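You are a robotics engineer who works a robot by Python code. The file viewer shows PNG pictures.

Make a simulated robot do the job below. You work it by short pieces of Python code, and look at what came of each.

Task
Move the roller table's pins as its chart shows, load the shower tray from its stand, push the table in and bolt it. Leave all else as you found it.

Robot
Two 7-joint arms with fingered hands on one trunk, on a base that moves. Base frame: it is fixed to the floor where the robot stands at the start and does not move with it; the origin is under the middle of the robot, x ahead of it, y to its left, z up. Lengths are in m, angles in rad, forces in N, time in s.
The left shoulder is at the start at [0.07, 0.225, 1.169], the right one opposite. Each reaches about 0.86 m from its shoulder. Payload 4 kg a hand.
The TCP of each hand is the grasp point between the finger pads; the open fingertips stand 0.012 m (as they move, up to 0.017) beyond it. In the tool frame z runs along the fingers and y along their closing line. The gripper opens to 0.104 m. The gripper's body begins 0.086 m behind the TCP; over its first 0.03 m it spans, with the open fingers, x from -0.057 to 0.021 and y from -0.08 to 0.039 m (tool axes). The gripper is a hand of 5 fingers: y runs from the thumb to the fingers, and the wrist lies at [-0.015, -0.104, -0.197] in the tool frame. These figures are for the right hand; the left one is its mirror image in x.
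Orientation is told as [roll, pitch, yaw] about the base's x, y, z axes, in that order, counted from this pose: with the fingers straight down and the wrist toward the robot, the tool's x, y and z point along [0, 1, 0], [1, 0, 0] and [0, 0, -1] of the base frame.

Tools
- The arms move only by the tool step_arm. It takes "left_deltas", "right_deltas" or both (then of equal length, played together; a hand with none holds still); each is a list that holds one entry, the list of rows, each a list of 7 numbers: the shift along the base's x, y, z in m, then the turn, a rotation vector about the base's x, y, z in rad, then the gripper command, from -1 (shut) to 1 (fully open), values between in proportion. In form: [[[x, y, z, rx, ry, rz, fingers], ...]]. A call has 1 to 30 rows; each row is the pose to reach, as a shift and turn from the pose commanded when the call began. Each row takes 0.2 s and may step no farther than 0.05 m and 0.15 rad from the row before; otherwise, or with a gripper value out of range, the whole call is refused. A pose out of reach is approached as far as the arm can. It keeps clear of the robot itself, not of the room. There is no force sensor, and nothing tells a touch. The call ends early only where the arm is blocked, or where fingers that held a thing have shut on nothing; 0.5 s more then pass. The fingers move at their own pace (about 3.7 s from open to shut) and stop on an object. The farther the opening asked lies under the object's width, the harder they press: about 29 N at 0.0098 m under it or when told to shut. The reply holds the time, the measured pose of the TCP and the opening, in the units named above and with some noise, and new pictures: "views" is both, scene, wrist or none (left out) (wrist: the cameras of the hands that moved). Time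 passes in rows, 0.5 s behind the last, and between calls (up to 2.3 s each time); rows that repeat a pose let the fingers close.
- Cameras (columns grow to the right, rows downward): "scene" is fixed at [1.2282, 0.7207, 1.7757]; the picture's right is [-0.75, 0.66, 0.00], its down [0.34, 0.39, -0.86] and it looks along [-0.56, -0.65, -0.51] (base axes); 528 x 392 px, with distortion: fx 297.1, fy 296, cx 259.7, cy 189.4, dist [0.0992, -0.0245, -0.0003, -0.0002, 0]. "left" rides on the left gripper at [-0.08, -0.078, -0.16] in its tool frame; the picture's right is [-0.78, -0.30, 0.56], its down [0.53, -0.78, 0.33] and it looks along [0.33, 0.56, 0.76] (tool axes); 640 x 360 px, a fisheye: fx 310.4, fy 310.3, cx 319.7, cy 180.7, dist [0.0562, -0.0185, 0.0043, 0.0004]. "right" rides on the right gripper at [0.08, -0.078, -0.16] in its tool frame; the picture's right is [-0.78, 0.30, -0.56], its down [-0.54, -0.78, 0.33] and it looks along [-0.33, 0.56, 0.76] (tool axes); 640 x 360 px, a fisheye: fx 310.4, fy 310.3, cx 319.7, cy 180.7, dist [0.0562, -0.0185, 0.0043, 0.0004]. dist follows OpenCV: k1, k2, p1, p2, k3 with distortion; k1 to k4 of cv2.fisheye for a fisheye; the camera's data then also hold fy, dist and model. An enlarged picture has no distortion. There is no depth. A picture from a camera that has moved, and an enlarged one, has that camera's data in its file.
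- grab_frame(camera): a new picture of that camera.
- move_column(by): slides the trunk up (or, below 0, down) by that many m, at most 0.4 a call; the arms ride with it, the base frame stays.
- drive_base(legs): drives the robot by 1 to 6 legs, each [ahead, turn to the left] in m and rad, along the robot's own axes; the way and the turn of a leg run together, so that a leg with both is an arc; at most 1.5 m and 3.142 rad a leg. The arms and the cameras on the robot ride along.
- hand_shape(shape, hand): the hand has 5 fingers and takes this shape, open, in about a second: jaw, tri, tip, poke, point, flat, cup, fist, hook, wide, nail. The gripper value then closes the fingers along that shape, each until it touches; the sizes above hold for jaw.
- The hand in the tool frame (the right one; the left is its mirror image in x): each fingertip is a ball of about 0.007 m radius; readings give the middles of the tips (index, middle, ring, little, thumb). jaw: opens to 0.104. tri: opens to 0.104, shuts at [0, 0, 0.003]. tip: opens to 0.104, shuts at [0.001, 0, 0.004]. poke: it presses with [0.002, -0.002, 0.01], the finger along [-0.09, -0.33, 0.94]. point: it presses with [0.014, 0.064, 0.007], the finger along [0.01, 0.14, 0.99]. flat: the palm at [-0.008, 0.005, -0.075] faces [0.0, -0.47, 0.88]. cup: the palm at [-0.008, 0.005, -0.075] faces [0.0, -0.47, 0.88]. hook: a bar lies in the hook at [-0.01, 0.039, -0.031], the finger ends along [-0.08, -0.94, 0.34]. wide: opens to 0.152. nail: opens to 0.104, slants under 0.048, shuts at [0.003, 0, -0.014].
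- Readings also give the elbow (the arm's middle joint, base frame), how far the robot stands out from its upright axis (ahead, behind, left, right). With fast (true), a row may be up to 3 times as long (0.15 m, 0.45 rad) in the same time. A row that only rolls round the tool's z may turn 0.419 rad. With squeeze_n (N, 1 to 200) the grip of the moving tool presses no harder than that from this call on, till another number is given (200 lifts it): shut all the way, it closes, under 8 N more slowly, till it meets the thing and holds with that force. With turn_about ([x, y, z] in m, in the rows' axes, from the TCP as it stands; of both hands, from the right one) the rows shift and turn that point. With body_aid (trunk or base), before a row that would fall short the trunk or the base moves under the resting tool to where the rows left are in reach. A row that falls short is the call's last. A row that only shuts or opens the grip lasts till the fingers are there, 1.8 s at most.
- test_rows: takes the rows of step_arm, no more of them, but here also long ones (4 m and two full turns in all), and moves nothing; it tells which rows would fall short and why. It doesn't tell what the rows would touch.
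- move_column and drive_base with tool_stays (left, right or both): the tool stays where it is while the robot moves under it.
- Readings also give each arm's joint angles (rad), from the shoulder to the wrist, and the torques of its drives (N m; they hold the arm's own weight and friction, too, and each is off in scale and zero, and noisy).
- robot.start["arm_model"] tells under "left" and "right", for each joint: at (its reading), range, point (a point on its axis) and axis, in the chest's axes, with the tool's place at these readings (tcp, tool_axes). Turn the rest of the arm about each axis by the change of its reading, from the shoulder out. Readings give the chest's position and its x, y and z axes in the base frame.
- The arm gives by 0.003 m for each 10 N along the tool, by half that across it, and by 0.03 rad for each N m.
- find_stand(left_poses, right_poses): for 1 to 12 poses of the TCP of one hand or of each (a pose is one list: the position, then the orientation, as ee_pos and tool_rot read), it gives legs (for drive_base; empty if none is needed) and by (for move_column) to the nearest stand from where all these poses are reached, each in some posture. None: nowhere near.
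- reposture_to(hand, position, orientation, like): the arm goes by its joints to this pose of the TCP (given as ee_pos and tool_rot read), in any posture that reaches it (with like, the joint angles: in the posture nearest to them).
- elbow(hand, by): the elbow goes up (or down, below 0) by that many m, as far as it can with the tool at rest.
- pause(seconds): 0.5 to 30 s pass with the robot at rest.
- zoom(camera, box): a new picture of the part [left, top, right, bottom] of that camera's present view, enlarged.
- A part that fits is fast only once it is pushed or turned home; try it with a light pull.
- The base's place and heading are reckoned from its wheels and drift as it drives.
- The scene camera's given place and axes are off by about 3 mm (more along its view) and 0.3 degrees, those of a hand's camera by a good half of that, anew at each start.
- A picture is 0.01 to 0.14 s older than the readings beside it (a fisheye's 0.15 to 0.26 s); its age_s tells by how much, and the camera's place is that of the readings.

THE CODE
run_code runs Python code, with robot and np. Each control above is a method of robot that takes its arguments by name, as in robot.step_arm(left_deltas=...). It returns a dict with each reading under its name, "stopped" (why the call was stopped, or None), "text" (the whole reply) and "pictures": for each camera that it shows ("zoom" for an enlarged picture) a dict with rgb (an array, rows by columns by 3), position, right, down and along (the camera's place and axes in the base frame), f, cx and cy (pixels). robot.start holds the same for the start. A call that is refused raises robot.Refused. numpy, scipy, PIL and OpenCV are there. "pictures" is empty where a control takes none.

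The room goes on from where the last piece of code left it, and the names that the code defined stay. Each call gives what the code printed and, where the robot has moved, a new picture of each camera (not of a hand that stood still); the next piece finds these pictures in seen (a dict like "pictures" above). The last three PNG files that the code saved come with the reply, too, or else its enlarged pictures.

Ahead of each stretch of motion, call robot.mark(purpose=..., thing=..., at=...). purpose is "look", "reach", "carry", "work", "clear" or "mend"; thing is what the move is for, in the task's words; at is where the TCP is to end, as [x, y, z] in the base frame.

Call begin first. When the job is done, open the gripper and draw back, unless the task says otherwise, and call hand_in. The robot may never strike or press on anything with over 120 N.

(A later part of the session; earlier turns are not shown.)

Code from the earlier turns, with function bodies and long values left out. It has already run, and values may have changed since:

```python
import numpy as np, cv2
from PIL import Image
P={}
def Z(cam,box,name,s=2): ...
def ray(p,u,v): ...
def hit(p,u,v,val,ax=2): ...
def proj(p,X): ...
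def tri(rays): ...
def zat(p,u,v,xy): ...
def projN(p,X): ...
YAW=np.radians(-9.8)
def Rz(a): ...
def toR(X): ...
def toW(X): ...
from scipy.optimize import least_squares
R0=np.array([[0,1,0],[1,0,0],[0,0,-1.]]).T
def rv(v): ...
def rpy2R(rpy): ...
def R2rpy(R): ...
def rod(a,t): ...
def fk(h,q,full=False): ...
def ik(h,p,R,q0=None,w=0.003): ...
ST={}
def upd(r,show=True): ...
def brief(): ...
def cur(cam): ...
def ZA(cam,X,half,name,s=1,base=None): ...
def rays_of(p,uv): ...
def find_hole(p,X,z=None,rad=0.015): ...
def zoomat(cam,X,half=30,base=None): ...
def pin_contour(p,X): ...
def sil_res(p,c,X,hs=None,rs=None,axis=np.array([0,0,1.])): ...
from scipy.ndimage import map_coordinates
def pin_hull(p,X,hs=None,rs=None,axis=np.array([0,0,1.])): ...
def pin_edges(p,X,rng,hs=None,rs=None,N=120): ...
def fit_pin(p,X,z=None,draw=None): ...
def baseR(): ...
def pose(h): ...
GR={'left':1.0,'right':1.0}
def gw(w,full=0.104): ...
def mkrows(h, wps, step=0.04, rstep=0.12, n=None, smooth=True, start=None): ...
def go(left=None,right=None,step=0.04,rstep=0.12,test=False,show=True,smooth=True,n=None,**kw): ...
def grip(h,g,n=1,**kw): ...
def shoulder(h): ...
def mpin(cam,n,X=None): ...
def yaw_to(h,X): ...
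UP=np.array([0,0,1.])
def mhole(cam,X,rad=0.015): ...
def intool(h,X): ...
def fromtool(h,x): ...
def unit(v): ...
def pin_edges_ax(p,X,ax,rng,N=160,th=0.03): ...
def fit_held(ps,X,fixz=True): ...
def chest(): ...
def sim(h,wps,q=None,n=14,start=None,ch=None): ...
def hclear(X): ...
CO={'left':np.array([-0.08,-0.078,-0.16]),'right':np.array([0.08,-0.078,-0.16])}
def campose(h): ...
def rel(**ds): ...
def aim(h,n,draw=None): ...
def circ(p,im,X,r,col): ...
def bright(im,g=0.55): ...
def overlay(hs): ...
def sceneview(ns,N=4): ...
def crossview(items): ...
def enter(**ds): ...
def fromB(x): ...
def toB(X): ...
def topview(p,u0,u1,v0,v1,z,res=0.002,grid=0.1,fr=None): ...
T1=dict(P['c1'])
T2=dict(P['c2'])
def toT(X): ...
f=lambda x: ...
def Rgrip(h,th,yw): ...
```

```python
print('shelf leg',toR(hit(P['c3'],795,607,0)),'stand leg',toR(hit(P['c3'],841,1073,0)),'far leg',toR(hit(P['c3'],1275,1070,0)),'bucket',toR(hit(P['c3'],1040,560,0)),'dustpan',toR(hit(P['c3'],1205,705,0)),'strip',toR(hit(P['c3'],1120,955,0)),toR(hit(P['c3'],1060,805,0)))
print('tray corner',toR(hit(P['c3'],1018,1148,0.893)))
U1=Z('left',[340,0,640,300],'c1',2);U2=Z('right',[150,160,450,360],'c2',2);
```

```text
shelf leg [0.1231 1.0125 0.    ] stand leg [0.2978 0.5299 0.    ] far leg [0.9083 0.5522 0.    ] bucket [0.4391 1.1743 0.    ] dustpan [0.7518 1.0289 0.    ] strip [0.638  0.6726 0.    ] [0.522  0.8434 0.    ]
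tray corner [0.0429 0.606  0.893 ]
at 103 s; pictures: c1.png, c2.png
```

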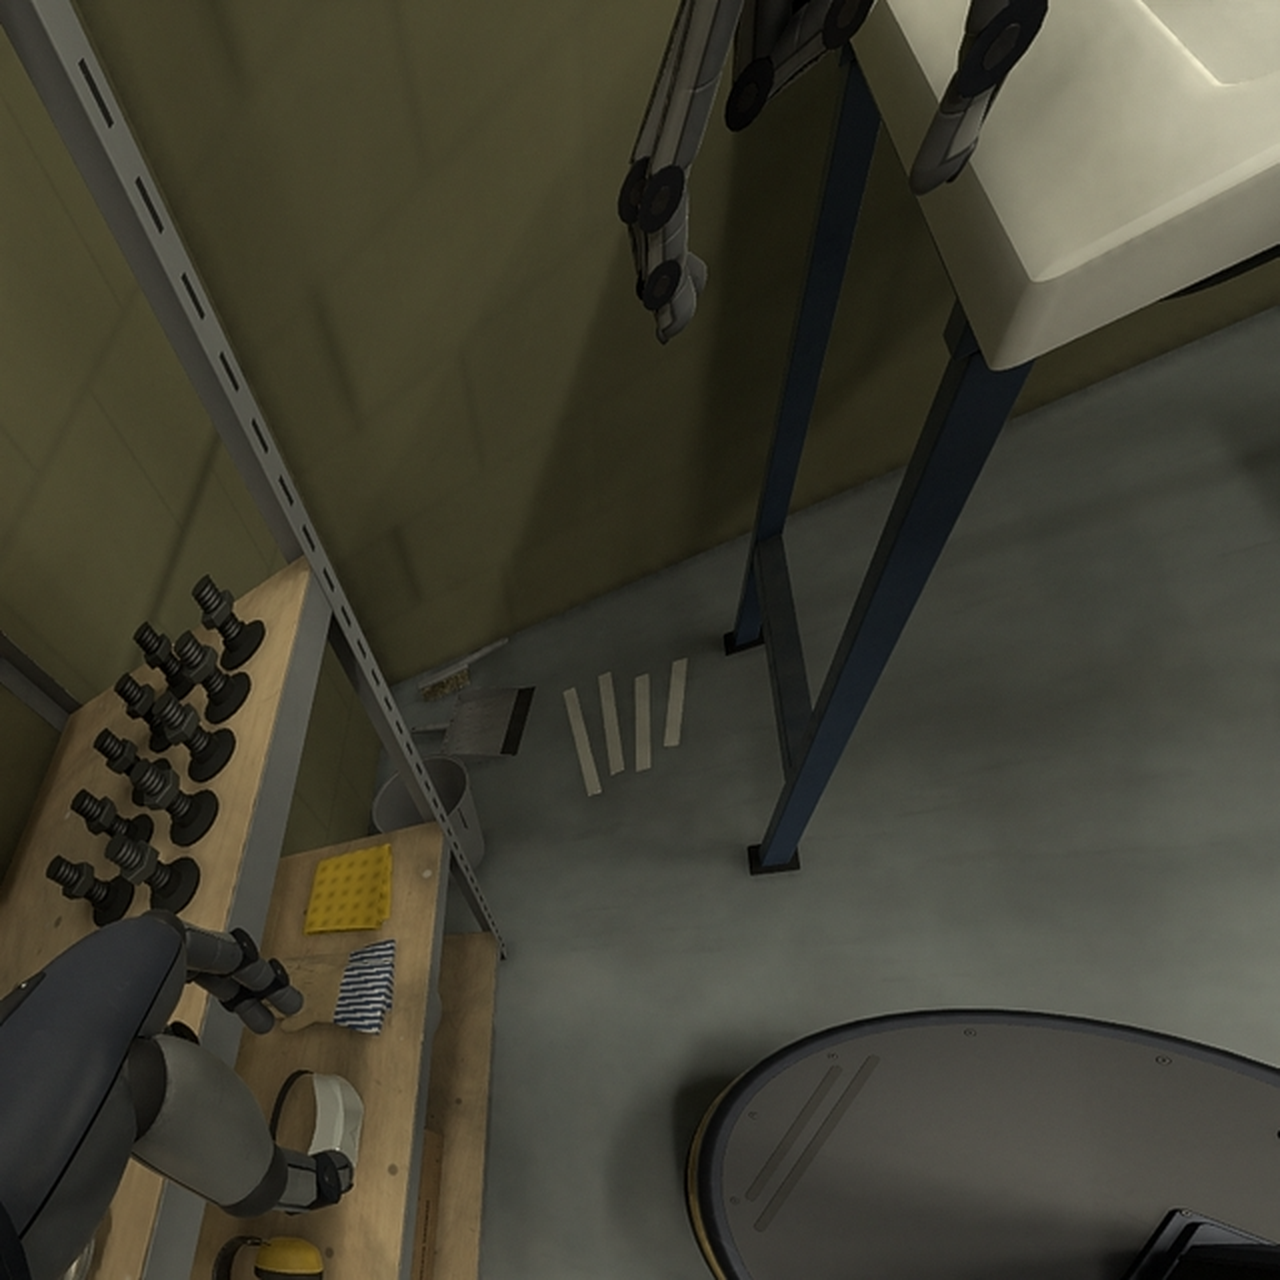

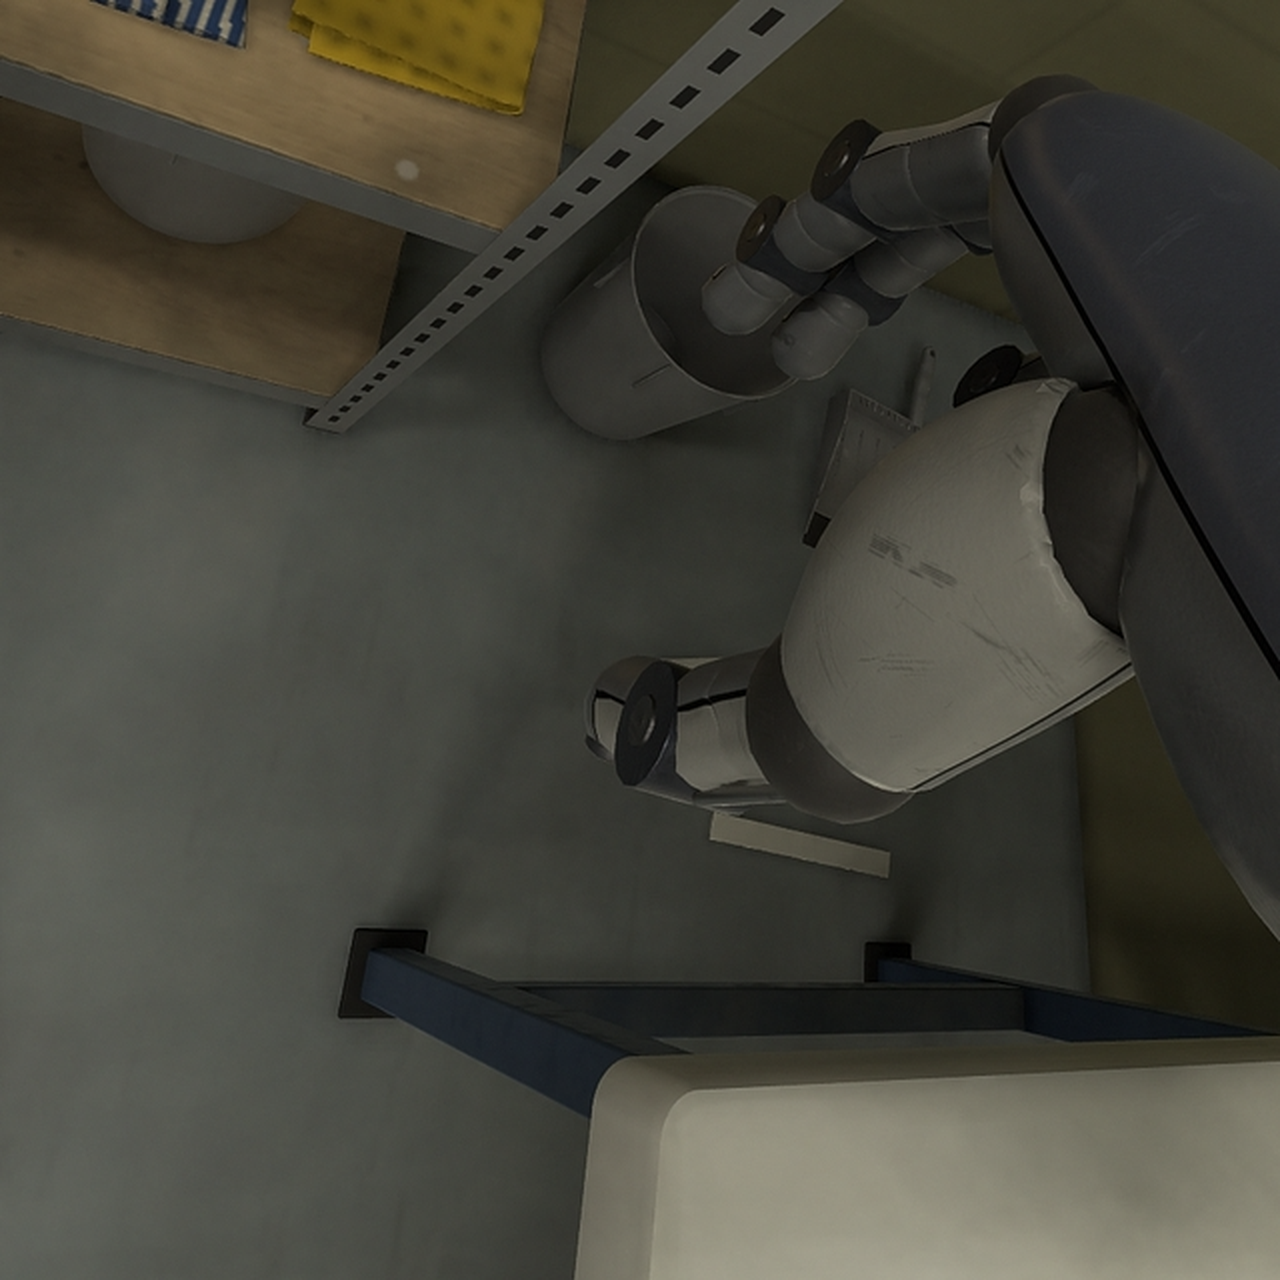

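```python
for n,a,b in [('top corner',(1036,280),(675,1100)),('bottom corner',(997,369),(607,1066)),('foot',(751,874),(355,930))]:
    X,e=tri([ray(U1,*a),ray(U2,*b)]);print(n,toR(X),e)
zt=0.893
print('top edges',[toR(hit(U2,*uv,zt))[:2] for uv in [(700,1091),(1270,1063),(660,1140),(652,1275)]])
print('left cam top',[toR(hit(U1,*uv,zt))[:2] for uv in [(1025,265),(897,0),(1050,280),(1275,185),(1220,84),(1145,0)]])
for z in [0.86,0.85]: print(z,'skirt bottom',[toR(hit(U1,*uv,z))[:2] for uv in [(985,360),(848,42),(1010,367),(1275,243)]],[toR(hit(U2,*uv,z))[:2] for uv in [(640,1056),(1270,1037),(593,1110),(574,1275)]])
lg=hit(U1,775,860,0.003);print('leg',toR(lg),toR(hit(U1,745,643,0.003)))
for z in [0.79,0.8,0.81]: print(z,'bar',toR(hit(U1,1172,296,z)),toR(hit(U1,1275,262,z)),toR(hit(U1,945,335,z)),toR(hit(U1,950,355,z)))
print('wall',toR(hit(U1,520,630,0)),toR(hit(U1,1275,310,0)))
Z('left',[440,0,640,120],'c1',2);Z('scene',[330,270,430,392],'c2',2);
for z in [0.8]: print('bar through drain',[toR(hit(P['l1'],*uv,z)) for uv in [(235,187),(437,148),(237,275),(515,237)]],[toR(hit(P['r2'],*uv,z)) for uv in [(62,312),(212,420),(0,432),(65,474)]])
```

```text
top corner [0.0678 0.6    0.8915] [0.001978898719486087, 0.0019788987194859936]
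bottom corner [0.0663 0.6008 0.8596] [0.0013691050358992153, 0.001369105035899225]
foot [ 0.266   0.5624 -0.0075] [0.0005890501761861949, 0.0005890501761859669]
top edges [array([0.0729, 0.6001]), array([0.2961, 0.6052]), array([0.0632, 0.591 ]), array([0.0645, 0.5673])]
left cam top [array([0.0821, 0.6039]), array([0.4586, 0.6122]), array([0.0606, 0.5995]), array([0.0484, 0.5482]), array([0.1385, 0.5453]), array([0.2478, 0.5478])]
0.86 skirt bottom [array([0.0781, 0.6049]), array([0.5603, 0.6204]), array([0.063 , 0.5985]), array([0.0647, 0.5284])] [array([0.0749, 0.6017]), array([0.3472, 0.6079]), array([0.0631, 0.5905]), array([0.0633, 0.5587])]
0.85 skirt bottom [array([0.0943, 0.5996]), array([0.5926, 0.6156]), array([0.0786, 0.5931]), array([0.0804, 0.5206])] [array([0.0808, 0.6002]), array([0.3622, 0.6065]), array([0.0685, 0.5886]), array([0.0688, 0.5557])]
leg [0.2861 0.5297 0.003 ] [0.8762 0.55   0.003 ]
0.79 bar [0.1698 0.5045 0.79  ] [0.1593 0.4764 0.79  ] [0.2391 0.5801 0.79  ] [0.2144 0.5804 0.79  ]
0.8 bar [0.1543 0.5114 0.8   ] [0.144  0.4842 0.8   ] [0.2216 0.585  0.8   ] [0.1976 0.5853 0.8   ]
0.81 bar [0.1387 0.5184 0.81  ] [0.1287 0.4919 0.81  ] [0.2042 0.59   0.81  ] [0.1808 0.5903 0.81  ]
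wall [1.2311 1.0508 0.    ] [ 1.2499 -0.1143  0.    ]
bar through drain [array([0.5052, 0.2395, 0.8   ]), array([0.5052, 0.1707, 0.8   ]), array([0.476 , 0.2505, 0.8   ]), array([0.4759, 0.1633, 0.8   ])] [array([0.5063, 0.2418, 0.8   ]), array([0.5063, 0.2047, 0.8   ]), array([0.4764, 0.2164, 0.8   ]), array([0.4767, 0.2024, 0.8   ])]
at 103 s; pictures: c1.png, c2.png
```

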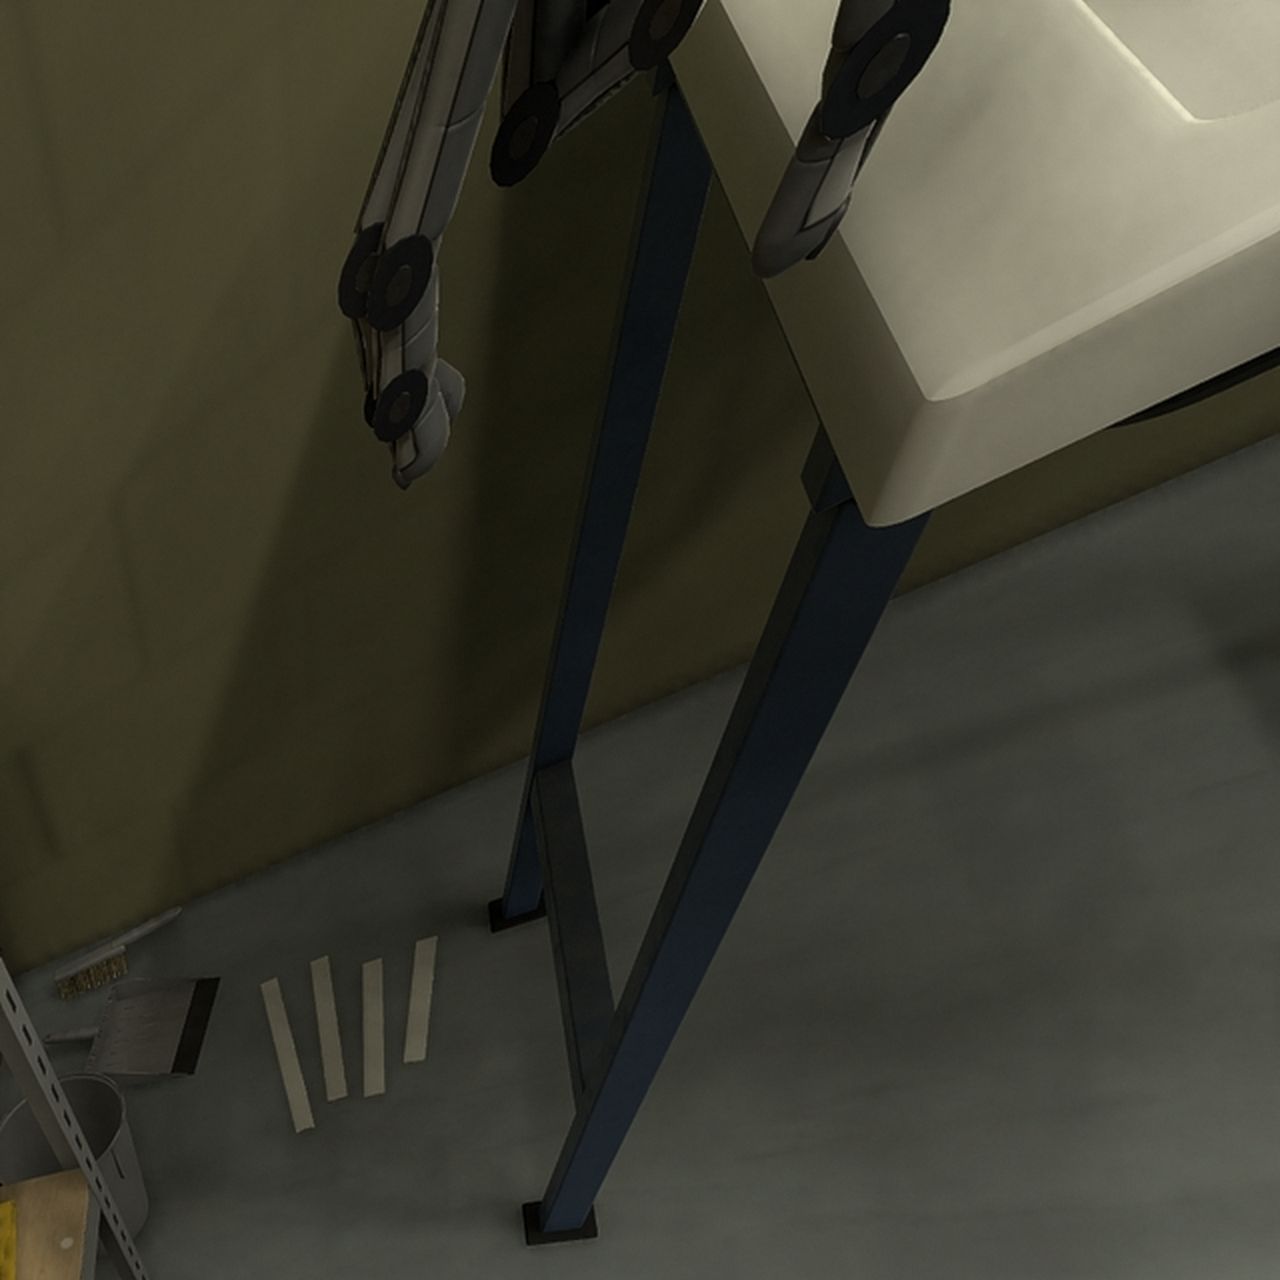

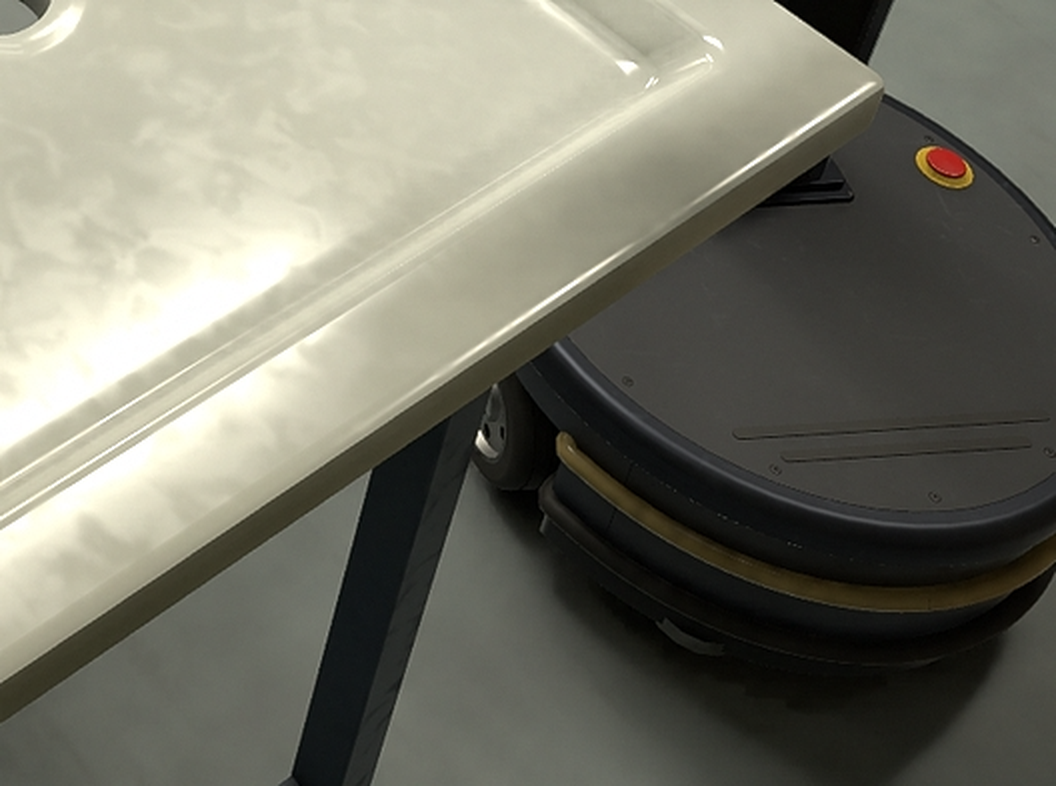

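```python
print([toR(hit(U1,*uv,z)) for z in [0,0.25] for uv in [(1172,296),(1275,262)]])
Dc=np.array([0.114,0.571]);Cc=np.array([0.62,0.11]);ZR=0.892
def R2(a): return Rz(a)[:2,:2]
def Rdown(yaw,roll=0): return Rz(yaw)@rv([roll,0,0])@R0
def body_clear(pts,tcp,R,h):
    # distance of forearm, wrist and camera from the chest box (chest frame)
    lo=np.array([-0.12,-0.16,-0.2]);hi=np.array([0.135,0.16,0.09])
    Q=[pts[3]+(pts[5]-pts[3])*t for t in np.linspace(0,1,6)];d=[np.linalg.norm(np.maximum(0,np.maximum(lo-x,x-hi)))-0.05 for x in Q]
    x=tcp+R@CO[h];return min(min(d),np.linalg.norm(np.maximum(0,np.maximum(lo-x,x-hi)))-0.035)
def stroke_eval(h,s,dist,phi,zs,roll,a0=0,a1=None,verbose=False):
    a1=np.pi/2+phi if a1 is None else a1
    B=Cc-dist*np.array([np.cos(phi),np.sin(phi)])
    g=Dc+(np.array([s,-0.032]) if h=='left' else np.array([0.032,-s]));y0=-np.pi/2 if h=='left' else 0
    q=np.array([0.9,0.7,-0.7,1.6,0.6,-1.2,0.0]);E=0;cl=9;out=[]
    for a in np.linspace(a0,a1,6):
        p=np.r_[R2(-phi)@(Cc+R2(a)@(g-Cc)-B),ZR-0.016-zs];R=Rdown(y0+a-phi,roll)
        q,e,pts=ik(h,p,R,q,w=0.002);E=max(E,e);c=body_clear(pts,p,R,h);cl=min(cl,c);out.append(q)
        if verbose: print(np.degrees(a).round(),p.round(2),q.round(2),round(e,4),round(c,3),(pts[3]+[0,0,zs]).round(2))
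    out=np.array(out);return round(E,3),round(cl,3),out[:,3].min().round(2),out[:,3].max().round(2)
phi=np.radians(-17)
for dist in [0.76,0.82,0.88]:
  for zs in [1.26,1.32]:
    print(dist,zs,'L',[(s,)+tuple(float(x) for x in stroke_eval('left',s,dist,phi,zs,0)) for s in [0.3,0.4,0.48]])
    print(dist,zs,'R',[(s,)+tuple(float(x) for x in stroke_eval('right',s,dist,phi,zs,0)) for s in [0.3,0.4,0.48]])
```

```text
[array([ 1.4018, -0.0465,  0.    ]), array([ 1.3687, -0.1344,  0.    ]), array([1.012 , 0.1278, 0.25  ]), array([0.986 , 0.0589, 0.25  ])]
0.76 1.26 L [(0.3, 0.0, -0.035, 1.57, 2.45), (0.4, 0.0, -0.018, 1.21, 2.42), (0.48, 0.0, -0.019, 0.6, 2.39)]
0.76 1.26 R [(0.3, 0.027, -0.03, 0.13, 2.46), (0.4, 0.094, -0.011, 0.13, 2.46), (0.48, 0.15, 0.048, 0.13, 2.46)]
0.76 1.32 L [(0.3, 0.0, 0.002, 1.44, 2.29), (0.4, 0.0, 0.011, 1.06, 2.26), (0.48, 0.002, 0.009, 0.16, 2.23)]
0.76 1.32 R [(0.3, 0.043, 0.005, 0.13, 2.37), (0.4, 0.108, 0.014, 0.13, 2.32), (0.48, 0.163, 0.053, 0.13, 2.34)]
0.82 1.26 L [(0.3, 0.0, 0.006, 1.44, 2.3), (0.4, 0.0, 0.013, 0.86, 2.27), (0.48, 0.027, 0.011, 0.13, 2.24)]
0.82 1.26 R [(0.3, 0.067, 0.015, 0.13, 2.42), (0.4, 0.135, 0.043, 0.13, 2.36), (0.48, 0.193, 0.09, 0.13, 2.37)]
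0.82 1.32 L [(0.3, 0.0, 0.021, 1.31, 2.15), (0.4, 0.0, 0.03, 0.64, 2.12), (0.48, 0.042, 0.028, 0.13, 2.1)]
0.82 1.32 R [(0.3, 0.081, 0.036, 0.13, 2.26), (0.4, 0.149, 0.053, 0.13, 2.21), (0.48, 0.205, 0.093, 0.13, 2.21)]
0.88 1.26 L [(0.3, 0.0, 0.04, 1.17, 2.15), (0.4, 0.008, 0.036, 0.13, 2.09), (0.48, 0.246, 0.072, 0.08, 1.88)]
0.88 1.26 R [(0.3, 0.108, 0.054, 0.13, 2.26), (0.4, 0.178, 0.085, 0.13, 2.21), (0.48, 0.237, 0.133, 0.13, 2.2)]
0.88 1.32 L [(0.3, 0.0, 0.042, 1.01, 2.01), (0.4, 0.024, 0.044, 0.13, 1.96), (0.48, 0.224, 0.069, 0.08, 1.76)]
0.88 1.32 R [(0.3, 0.121, 0.062, 0.13, 2.12), (0.4, 0.191, 0.088, 0.13, 2.07), (0.48, 0.249, 0.13, 0.13, 2.06)]
at 103 s; pictures: none, as the robot has not moved
```

```python
Cc=np.array([0.64,0.11])
for dist,zs in [(0.82,1.32)]:
    print(stroke_eval('left',0.45,dist,phi,zs,0,verbose=True));print(stroke_eval('right',0.17,dist,phi,zs,0,verbose=True))
    print(stroke_eval('right',0.21,dist,phi,zs,0))
```

```text
0.0 [ 0.62  0.39 -0.44] [ 1.07  0.44 -0.27  0.14  1.12 -1.38 -1.87] 0.0052 0.239 [0.34 0.36 1.19]
15.0 [ 0.53  0.33 -0.44] [ 0.32  0.5  -0.01  1.35  1.06 -1.41 -1.13] 0.0001 0.188 [0.18 0.38 1.05]
29.0 [ 0.46  0.24 -0.44] [-0.    0.33  0.05  1.85  0.76 -1.35 -0.71] 0.0 0.148 [0.09 0.33 1.01]
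44.0 [ 0.41  0.14 -0.44] [-0.19  0.04 -0.09  2.09  0.28 -1.3  -0.4 ] 0.0 0.066 [0.03 0.24 0.99]
58.0 [ 0.39  0.03 -0.44] [-0.32 -0.27 -0.34  2.07 -0.3  -1.18 -0.1 ] 0.0 0.028 [-0.01  0.13  1.01]
73.0 [ 0.39 -0.08 -0.44] [-0.19 -0.35 -0.65  1.77 -0.73 -1.25  0.54] 0.0 0.03 [0.03 0.1  1.02]
(np.float64(0.005), np.float64(0.028), np.float64(0.14), np.float64(2.09))
0.0 [ 0.26  0.13 -0.44] [ 0.12  0.   -1.36  1.88 -0.44 -1.57  1.01] 0.0 0.007 [ 0.11 -0.21  0.99]
15.0 [ 0.25 -0.01 -0.44] [ 0.15  0.56 -1.35  2.29 -0.23 -1.34  0.89] 0.0 0.006 [ 0.12 -0.38  1.03]
29.0 [ 0.27 -0.16 -0.44] [ 0.29  1.16 -1.33  2.36  0.1  -0.74  0.73] 0.0 0.052 [ 0.12 -0.52  1.18]
44.0 [ 0.32 -0.29 -0.44] [ 0.37  1.43 -1.19  2.05  1.47 -0.37 -0.68] 0.0002 0.162 [ 0.1  -0.55  1.26]
58.0 [ 0.41 -0.4  -0.44] [ 0.44  1.26 -0.93  1.47  2.06 -0.95 -1.56] 0.0001 0.323 [ 0.13 -0.53  1.22]
73.0 [ 0.53 -0.49 -0.44] [ 1.05  0.67 -1.09  0.13  1.9  -1.57 -2.26] 0.0088 0.259 [ 0.31 -0.42  1.19]
(np.float64(0.009), np.float64(0.006), np.float64(0.13), np.float64(2.36))
(np.float64(0.033), np.float64(0.014), np.float64(0.13), np.float64(2.31))
at 103 s; pictures: none, as the robot has not moved
```

```python
OFFA=np.radians(1.4);OFFP=np.array([0.063,0.602])
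def S2W(x):
    x=np.array(x,float);return toW(np.r_[OFFP+R2(OFFA)@(x[:2]-Dc),x[2] if len(x)>2 else 0])
def W2S(X):
    x=toR(X);return np.r_[Dc+R2(-OFFA)@(x[:2]-OFFP),x[2]]
def baseS():
    b=ST['robot x, y, heading'];return W2S([b[0],b[1],0])[:2],b[2]-YAW-OFFA
bp,bh=baseS();d=Cc-bp;phi=np.arctan2(d[1],d[0]);print(bp,np.degrees(bh),np.degrees(phi),np.linalg.norm(d))
tot=np.pi/2+phi
for h,s,a0,a1 in [('left',0.41,0,tot/2),('right',0.52,0,tot/2),('left',0.68,tot/2,tot),('right',0.15,tot/2,tot)]: print(h,s,stroke_eval(h,s,0.80,phi,1.30,0,a0,a1))
robot.mark(purpose='reach',thing='shower tray',at=S2W([0.524,0.539,0.876]).tolist())
upd(robot.elbow(hand='left',by=-0.14));print(ST['stands out'])
if np.linalg.norm(toB(ST['left_elbow'])[:2])<0.48:
    upd(robot.drive_base(legs=[[0,float(phi-bh)],[float(np.linalg.norm(d)-0.80),0]]));print(baseS())
```

```text
[-0.3199  0.3896] 62.48721586034971 -16.238514474995597 0.9997840481002276
left 0.41 (np.float64(0.0), np.float64(0.105), np.float64(0.9), np.float64(2.18))
right 0.52 (np.float64(0.0), np.float64(0.089), np.float64(1.07), np.float64(2.34))
left 0.68 (np.float64(0.0), np.float64(0.047), np.float64(1.39), np.float64(2.28))
right 0.15 (np.float64(0.0), np.float64(0.055), np.float64(0.69), np.float64(2.38))
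t 104.1 stopped None base [-0.2913, 0.4663, 0.944] chest [-0.2912, 0.4674, 1.3202]
left [-0.2354, 0.9249, 1.0012] [-0.002, 0.0, 0.447] w 0.0644 elbow [-0.5924, 0.7858, 1.0601] q [-0.038, 0.672, -0.084, 2.349, 0.731, -1.433, 0.077] tq [4.54, 4.29, 3.91, 4.21, -0.04, 1.09, 0.1]
right [0.1169, 0.6955, 0.9996] [0.004, -0.005, 1.146] w 0.0639 elbow [0.2553, 0.3453, 1.2772] q [1.321, 1.136, -1.794, 2.356, 0.524, -1.084, 1.314] tq [9.01, 2.97, 4.35, 2.39, -0.68, 0.28, -0.03]
[0.496, 0.27, 0.506, 0.583]
t 109.6 stopped None base [-0.1111, 0.3901, -0.426] chest [-0.1128, 0.3864, 1.3192]
left [0.3495, 0.4251, 1.0002] [0.001, 0.001, -0.921] w 0.0644 elbow [0.1401, 0.7483, 1.0577] q [-0.033, 0.675, -0.089, 2.349, 0.73, -1.436, 0.082] tq [4.23, 3.64, 4.25, 3.86, 0.0, 1.16, 0.1]
right [0.1951, 0.0318, 0.9993] [0.004, -0.005, -0.219] w 0.0639 elbow [-0.1204, -0.174, 1.2763] q [1.318, 1.138, -1.792, 2.356, 0.522, -1.084, 1.314] tq [9.03, 3.55, 4.46, 2.43, -0.79, 0.29, -0.01]
(array([-0.1306,  0.3404]), np.float64(-0.27939234283247627))
at 110 s; pictures: scene, right, left
```

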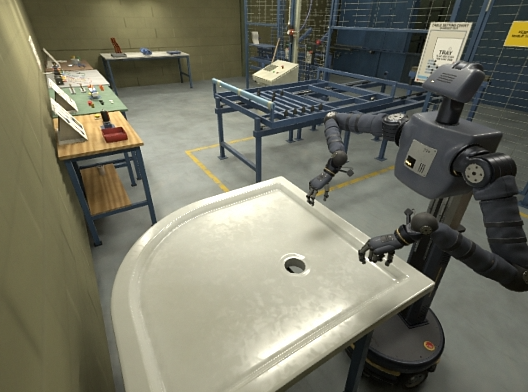

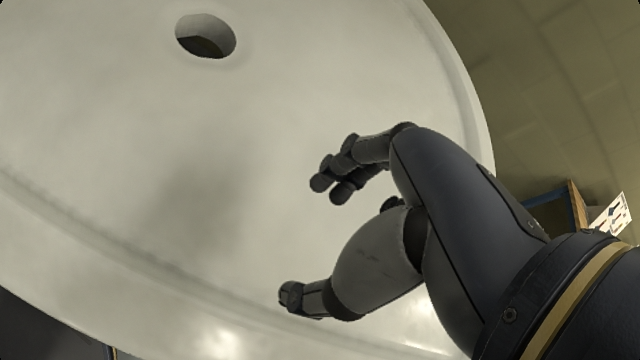

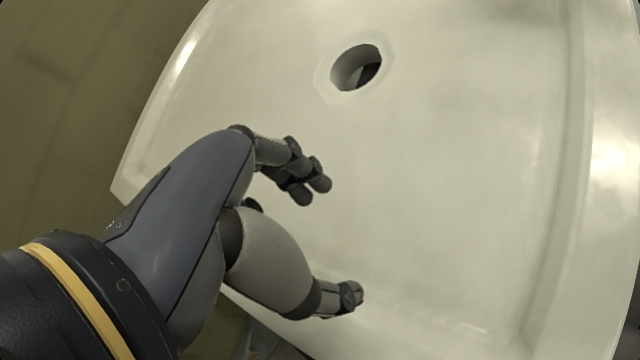

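```python
TL,TW,TRAD=1.052,0.994,0.55
def tray_outline(step=0.02):
    # tray frame: origin at drain corner, x along the edge that is at +v on the table, y<=0
    pts=[(x,0) for x in np.arange(0.02,TL-0.01,step)]+[(TL,-y) for y in np.arange(0.02,TW-TRAD,step)]
    pts+=[(TL-TRAD+TRAD*np.cos(a),-(TW-TRAD)-TRAD*np.sin(a)) for a in np.arange(0,np.pi/2,step/TRAD)]
    pts+=[(x,-TW) for x in np.arange(TL-TRAD,0.01,-step)]+[(0,-y) for y in np.arange(TW-0.02,0.01,-step)]
    pts=np.array(pts);c=np.array([TL-TRAD,-(TW-TRAD)]);n=[]
    for p in pts:
        n.append((0,1) if p[1]==0 else (-1,0) if p[0]==0 else unit(np.array([max(p[0]-c[0],0),min(p[1]-c[1],0)])))
    return np.c_[pts,np.zeros(len(pts))],np.c_[np.array(n),np.zeros(len(pts))]
TO,TN=tray_outline()
def trayW(T,x): return np.array(x)@Rz(T[3]).T+np.array(T[:3])
def fit_tray(pics,T,rngs=(0.02,0.008,0.004),draw='x.png',freez=False):
    T=np.array(T,float)
    for rng in rngs:
        E=[]
        for p in pics:
            o=np.linspace(-rng,rng,61);Q=trayW(T,TO[:,None,:]+o[None,:,None]*TN[:,None,:]);uv=projN(p,Q.reshape(-1,3)).reshape(len(TO),-1,2)
            H,W=p['rgb'].shape[:2];ok=(uv[...,0].min(1)>2)&(uv[...,0].max(1)<W-3)&(uv[...,1].min(1)>2)&(uv[...,1].max(1)<H-3)
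            ok&=((trayW(T,TO)-p['position'])*(TN@Rz(T[3]).T)).sum(1)>-0.005
            ok&=(trayW(T,TO)-p['position'])@p['along']>0
            im=cv2.GaussianBlur(p['rgb'][...,2].astype(np.float32),(0,0),0.7);v=map_coordinates(im,[uv[...,1],uv[...,0]],order=3,mode='nearest')
            g=-np.gradient(v,axis=1);k=g.argmax(1);ok&=(v[:,:8].mean(1)-v[:,-8:].mean(1)>12)&(k>2)&(k<58)
            E.append((p['position'],Q[np.arange(len(TO)),k][ok],np.where(ok)[0]))
        def f(x):
            T2=T+[x[0],x[1],x[3] if freez else 0,x[2]];r=[]
            for c,Q,i in E:
                Q2=c+(Q-c)*((T2[2]-c[2])/(Q[:,2]-c[2]))[:,None];w=np.abs(c[2]-T2[2])/np.linalg.norm(Q2-c,axis=1)
                r.append(((Q2-trayW(T2,TO[i]))*(TN[i]@Rz(T2[3]).T)).sum(1)*w*w)
            return np.concatenate(r+[0.01*np.array(x)])
        r=least_squares(f,np.zeros(4),loss='cauchy',f_scale=rng/5,x_scale=1e-3);T=T+[r.x[0],r.x[1],r.x[3] if freez else 0,r.x[2]]
    if draw: draw_tray(pics,T,draw)
    return T,[len(e[2]) for e in E],float(np.median(np.abs(r.fun)))
def draw_tray(pics,T,name='x.png'):
    out=[]
    for p in pics:
        im=p['rgb'].copy();X=trayW(T,TO);X=X[(X-p['position'])@p['along']>0]
        for u,v in projN(p,X):
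            if abs(u)<5000 and abs(v)<5000: cv2.circle(im,(int(u*16),int(v*16)),20,(255,0,0),-1,cv2.LINE_AA,4)
        out.append(im)
    H=max(i.shape[0] for i in out);Image.fromarray(np.hstack([np.pad(i,((0,H-i.shape[0]),(0,0),(0,0))) for i in out])).save(name)
def zm(cam,box): return dict(robot.zoom(camera=cam,box=box)['pictures']['zoom'])
T0=np.r_[S2W([*Dc,ZR]),YAW+OFFA]
pl_,pr_=cur('left'),cur('right')
for ps in [[pl_],[pr_],[pl_,pr_]]:
    T,n,e=fit_tray(ps,T0);print(T-T0,n,e)
TRAY=T
sc=zm('scene',[100,160,440,392]);Ts,n,e=fit_tray([sc],np.r_[toW([*Dc,ZR]),YAW],draw='y.png');print(toR(Ts[:3]),np.degrees(Ts[3]-YAW),n,e)
```

```text
[-0.0007 -0.0076  0.     -0.0008] [20] 2.6251192395784332e-05
[ 0.0015 -0.0002  0.     -0.0094] [5] 1.8205541146186766e-05
[-0.     -0.0057  0.     -0.0068] [18, 5] 0.00018632812886595053
[0.1139 0.5705 0.892 ] 0.15194771024236348 [121] 0.00013760961566112504
at 110 s; pictures: x.png, y.png
```

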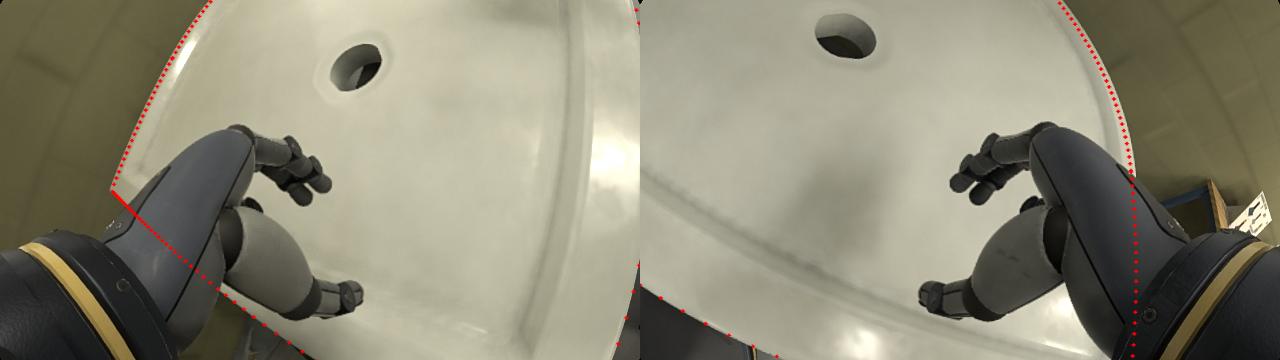

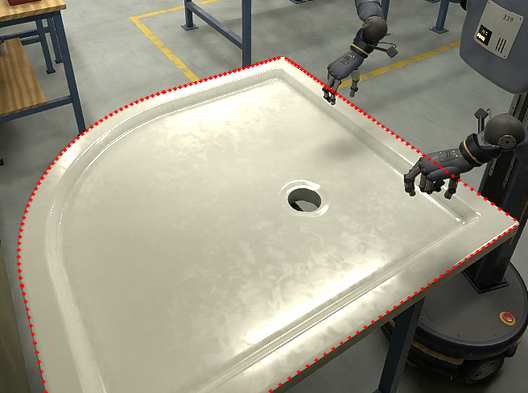

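```python
OFFP=toR(TRAY[:3])[:2];OFFA=TRAY[3]-Ts[3]
Ct=np.array([0.526,-0.461,0])
def rimpose(h,T,s,k=-0.018):
    g=np.array([s,-0.035,k]) if h=='left' else np.array([0.035,-s,k])
    return trayW(T,g),Rdown(T[3]+(-np.pi/2 if h=='left' else 0))
upd(robot.hand_shape(shape='jaw',hand='left'),False);upd(robot.hand_shape(shape='jaw',hand='right'),False);GR.update(left=1.0,right=1.0)
SL,SR=0.41,0.51
go(left=[rimpose('left',TRAY,SL,0.04)],right=[rimpose('right',TRAY,SR,0.04)])
T,n,e=fit_tray([cur('left'),cur('right')],TRAY);print(T-TRAY,n,e)
```

```text
t 113.6 stopped None base [-0.1112, 0.3901, -0.426] chest [-0.1121, 0.3858, 1.3183]
left [0.5638, 0.4791, 0.9327] [-0.001, -0.003, -1.723] w 0.0977 elbow [0.2975, 0.6641, 1.13] q [0.705, 0.653, -0.344, 0.991, 1.353, -1.513, -1.412] tq [10.33, 4.57, 5.04, 3.94, 0.84, 0.42, 0.13]
right [0.1217, 0.0667, 0.9325] [-0.004, 0.0, -0.159] w 0.0996 elbow [-0.1539, -0.1701, 1.2411] q [1.044, 1.18, -1.894, 2.442, 0.106, -1.077, 1.443] tq [7.31, 5.86, 3.15, 4.25, -0.66, 0.18, -0.08]
[ 0.0286  0.0153  0.     -0.0773] [0, 11] 6.941629850391617e-05
at 114 s; pictures: scene, right, left, x.png
```

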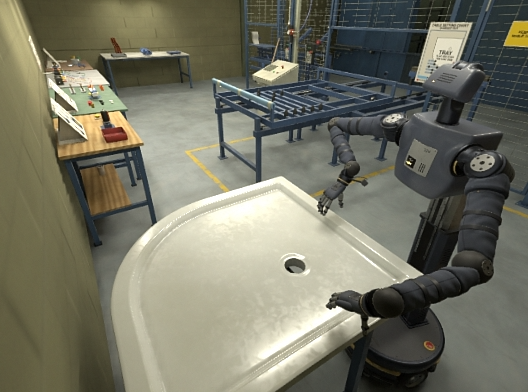

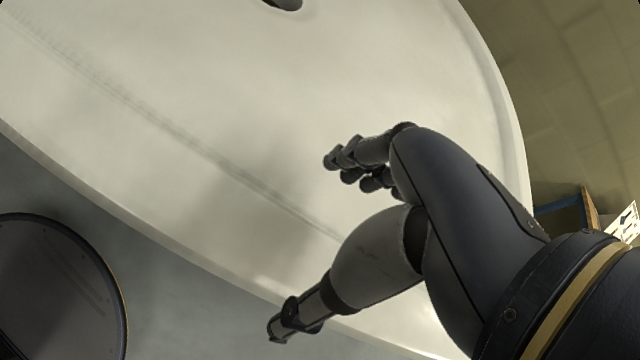

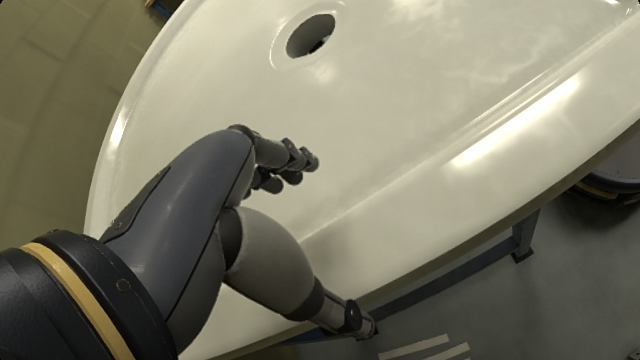

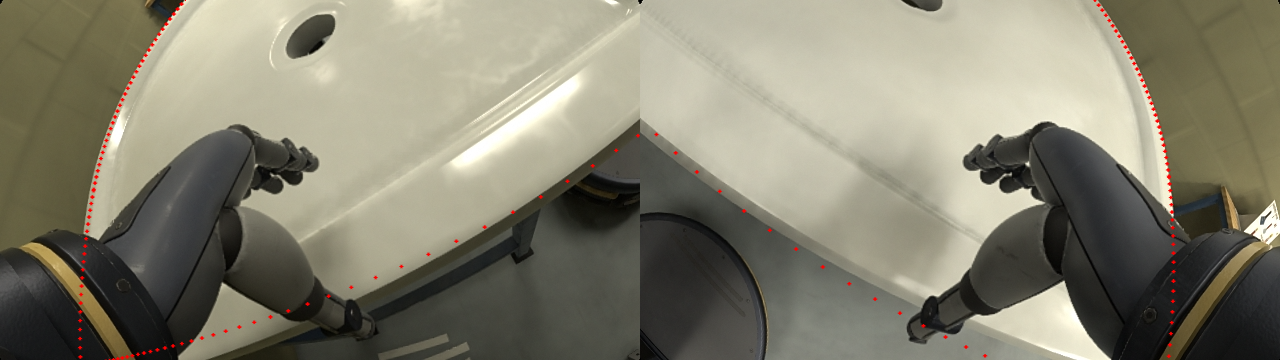

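```python
draw_tray([cur('left'),cur('right')],TRAY)
frT=lambda W:trayW(TRAY,W)
a=topview(zm('left',[260,160,460,360]),0.25,0.45,-0.13,0.03,0,res=0.0004,grid=0.02,fr=frT);b=topview(zm('right',[180,160,380,360]),-0.04,0.16,-0.53,-0.37,0,res=0.0004,grid=0.02,fr=frT)
Image.fromarray(np.hstack([a[:400],b[:400]])).save('y.png')
```

```text
at 116 s; pictures: x.png, y.png
```

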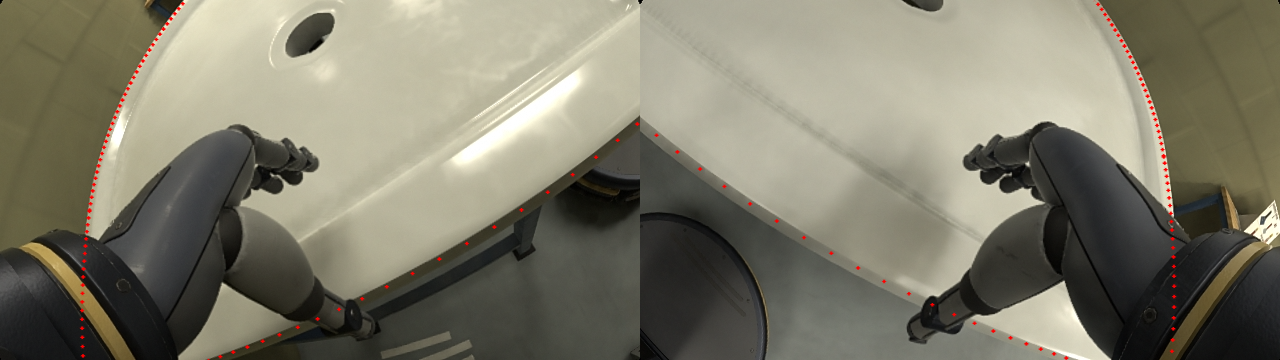

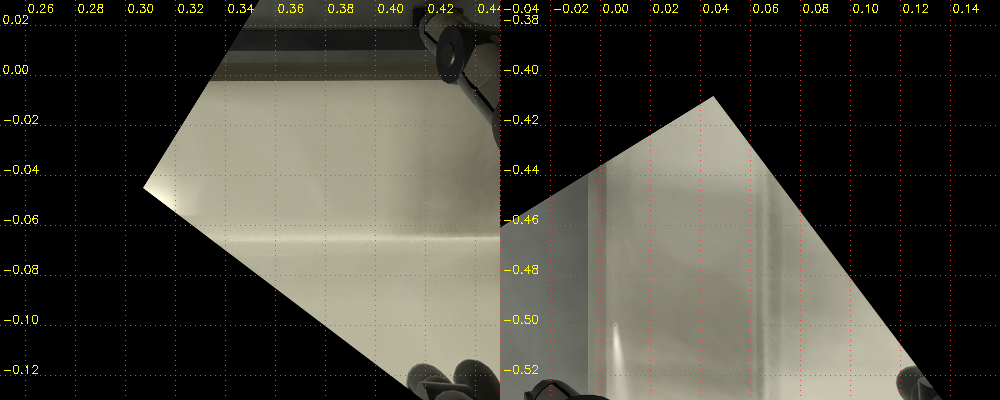

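```python
go(left=[rimpose('left',TRAY,SL)],right=[rimpose('right',TRAY,SR)],step=0.03)
TQ0={h:np.array(ST[h+'_joint torques']) for h in GR}
grip('both',-1,squeeze_n=200);print(ST['left_fingertips'],ST['right_fingertips'])
def turnT(T,a,c=Ct,shift=(0,0,0)):
    C=trayW(T,c);return np.r_[C+Rz(a)@(np.array(T[:3])-C)+shift,T[3]+a]
def stroke(a,n,test=False,shift=np.zeros(3)):
    C=trayW(TRAY,Ct);Aa={}
    w=np.minimum(1,np.minimum(np.arange(n)+1,n-np.arange(n))/2.5);ts=np.cumsum(w)/w.sum()
    for h in GR:
        p=pose(h)[0];Aa[h+'_deltas']=[[[*map(float,C+Rz(a*t)@(p-C)-p+shift*t),0,0,float(a*t),-1] for t in ts]]
    if test: print(robot.test_rows(**Aa)['text']);return
    return upd(robot.step_arm(**Aa))
bp,bh=baseS();tot=np.pi/2+bh;print(np.degrees(tot),toB(trayW(TRAY,Ct)))
stroke(tot/2,14,test=True)
```

```text
t 119.0 stopped None base [-0.1112, 0.3901, -0.426] chest [-0.1122, 0.386, 1.3186]
left [0.5648, 0.4802, 0.8739] [0.001, -0.003, -1.723] w 0.0977 elbow [0.2969, 0.6454, 1.1174] q [0.702, 0.59, -0.358, 0.812, 1.33, -1.428, -1.559] tq [10.24, 3.96, 3.87, 4.24, 0.81, 0.31, 0.13]
right [0.1207, 0.0679, 0.8765] [0.004, -0.006, -0.15] w 0.0996 elbow [-0.1369, -0.1622, 1.2129] q [0.939, 1.1, -1.939, 2.285, -0.061, -0.997, 1.545] tq [6.97, 7.35, 3.07, 4.83, -0.71, -0.02, -0.08]
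t 120.6 stopped None base [-0.1112, 0.3901, -0.426] chest [-0.1121, 0.3859, 1.3186]
left [0.5658, 0.4804, 0.8734] [0.0, -0.005, -1.73] w 0.0658 elbow [0.2964, 0.6432, 1.1201] q [0.705, 0.59, -0.358, 0.806, 1.333, -1.433, -1.566] tq [9.78, 3.56, 3.08, 3.23, 0.35, 0.37, 0.16]
right [0.1228, 0.0679, 0.8761] [0.001, -0.008, -0.149] w 0.0873 elbow [-0.1358, -0.1648, 1.2126] q [0.939, 1.1, -1.937, 2.285, -0.063, -0.998, 1.545] tq [5.43, 7.52, 1.77, 5.17, -0.09, 0.24, -0.04]
[[-0.0066, 0.0478, 0.004], [0.0117, 0.0481, 0.0041], [0.0274, 0.0456, -0.0003], [0.0422, 0.0431, -0.0126], [0.0002, -0.0402, 0.0029]] [[0.0059, 0.0463, 0.004], [-0.0104, 0.0468, 0.0038], [-0.0276, 0.045, -0.0001], [-0.0426, 0.0441, -0.0132], [0.0002, -0.0499, 0.004]]
74.53133715100931 [ 0.8046 -0.0184  0.892 ]
every row is in reach
left fingertips at the last pose, as now bent (base frame): [[0.327, 0.316, 0.869], [0.341, 0.324, 0.869], [0.355, 0.334, 0.873], [0.366, 0.343, 0.886], [0.29, 0.397, 0.87]]
right fingertips at the last pose, as now bent (base frame): [[0.243, -0.207, 0.87], [0.251, -0.222, 0.87], [0.257, -0.237, 0.874], [0.264, -0.252, 0.887], [0.161, -0.259, 0.87]]
at 121 s; pictures: scene, right, left
```

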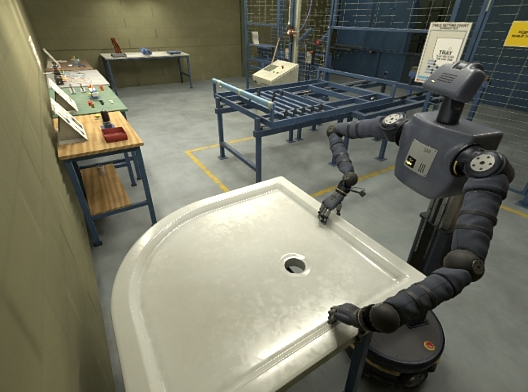

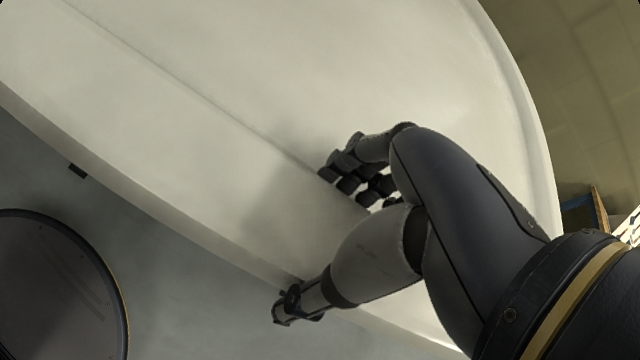

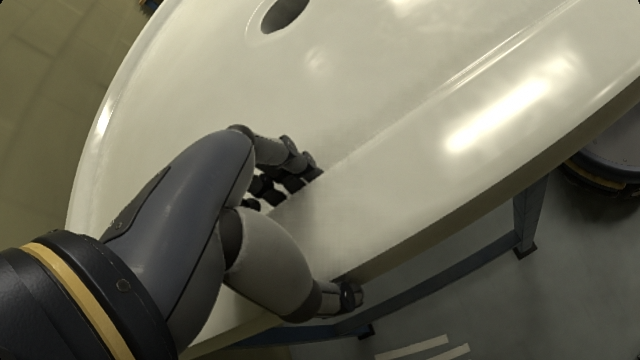

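```python
robot.mark(purpose='work',thing='shower tray',at=rimpose('left',turnT(TRAY,tot/2),SL)[0].tolist())
upd(robot.pause(seconds=0.5));print(ST['right_fingertips'])
def wrench(h,tq0,q=None):
    q=np.array(ST[h+'_joint angles']);p,R,pts,axs=fk(h,q,True);J=np.c_[np.cross(axs,p-pts),axs]
    dt=np.array(ST[h+'_joint torques'])-tq0;wt=np.array([1,1,1.5,1.5,4,4,6.])
    w=np.linalg.lstsq(np.r_[J*wt[:,None],np.c_[np.zeros((3,3)),np.eye(3)*1.0]],np.r_[dt*wt,0,0,0],rcond=None)[0];return w
def scene_tray(Tg,draw='y.png'):
    sc=zm('scene',[90,130,470,392]);T,n,e=fit_tray([sc],Tg,rngs=(0.04,0.02,0.008,0.004),draw=draw);print('scene: C',toR(trayW(T,Ct)),'yaw',np.degrees(T[3]-YAW),n,e);return T
if ST['right_gripper_width']<0.075:
    stroke(np.radians(8),5)
    TRAY=turnT(TRAY,np.radians(8));Ts=scene_tray(turnT(Ts,np.radians(7)))
    print(ST['left_fingertips'],ST['right_fingertips']);print([wrench(h,TQ0[h]) for h in GR])
```

```text
t 121.1 stopped None base [-0.1112, 0.3901, -0.426] chest [-0.1122, 0.386, 1.3186]
left [0.5658, 0.4804, 0.8734] [0.0, -0.005, -1.73] w 0.0655 elbow [0.2952, 0.642, 1.1209] q [0.707, 0.59, -0.358, 0.805, 1.333, -1.433, -1.567] tq [9.57, 3.66, 3.21, 3.43, 0.51, 0.42, 0.15]
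right [0.1228, 0.0679, 0.8762] [0.003, -0.008, -0.149] w 0.0878 elbow [-0.1358, -0.1648, 1.2126] q [0.939, 1.1, -1.937, 2.285, -0.065, -0.998, 1.545] tq [5.18, 7.83, 1.58, 5.09, -0.13, 0.27, -0.01]
[[0.0059, 0.0463, 0.004], [-0.0104, 0.0468, 0.0038], [-0.0276, 0.045, -0.0001], [-0.0426, 0.0441, -0.0132], [-0.0006, -0.0489, 0.004]]
at 121 s; pictures: scene
```

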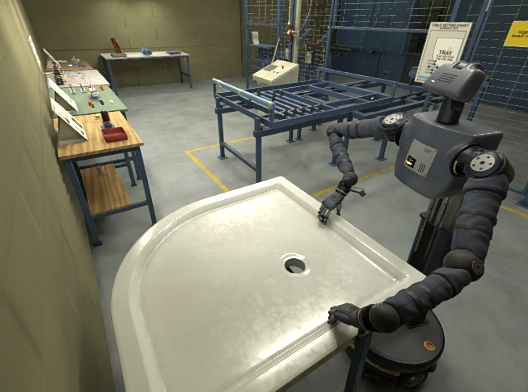

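```python
R=pose('right')[1];Rl=pose('left')[1]
rel(right=(R[:,1]*0.005,3),left=(Rl[:,1]*0.002,3));print(ST['left_fingertips'],ST['right_fingertips']);print([wrench(h,TQ0[h]) for h in GR])
```

```text
t 122.2 stopped None base [-0.1112, 0.3902, -0.426] chest [-0.1114, 0.3857, 1.3177]
left [0.5656, 0.4801, 0.8734] [0.0, -0.004, -1.73] w 0.0653 elbow [0.2952, 0.642, 1.1209] q [0.709, 0.588, -0.36, 0.803, 1.33, -1.433, -1.566] tq [9.55, 2.62, 2.96, 4.28, 1.06, 0.21, 0.21]
right [0.1251, 0.068, 0.875] [0.003, -0.008, -0.151] w 0.084 elbow [-0.1344, -0.1585, 1.2155] q [0.941, 1.093, -1.932, 2.276, -0.054, -0.995, 1.541] tq [7.31, 5.52, 3.66, 4.03, -1.04, 0.35, 0.11]
[[-0.0059, 0.0467, 0.0033], [0.0117, 0.0481, 0.0041], [0.0274, 0.0456, -0.0003], [0.0422, 0.0431, -0.0126], [0.0002, -0.0402, 0.0029]] [[0.0051, 0.0438, 0.0041], [-0.0115, 0.0457, 0.0045], [-0.0264, 0.0426, -0.0003], [-0.0426, 0.0441, -0.0132], [0.0001, -0.0481, 0.0047]]
[array([-0.1354, -2.3418, -1.4009,  0.0822,  0.0392,  0.0312]), array([ 3.8068,  4.3383, -5.5372, -0.0804, -0.1662, -0.1744])]
at 122 s; pictures: scene, right
```

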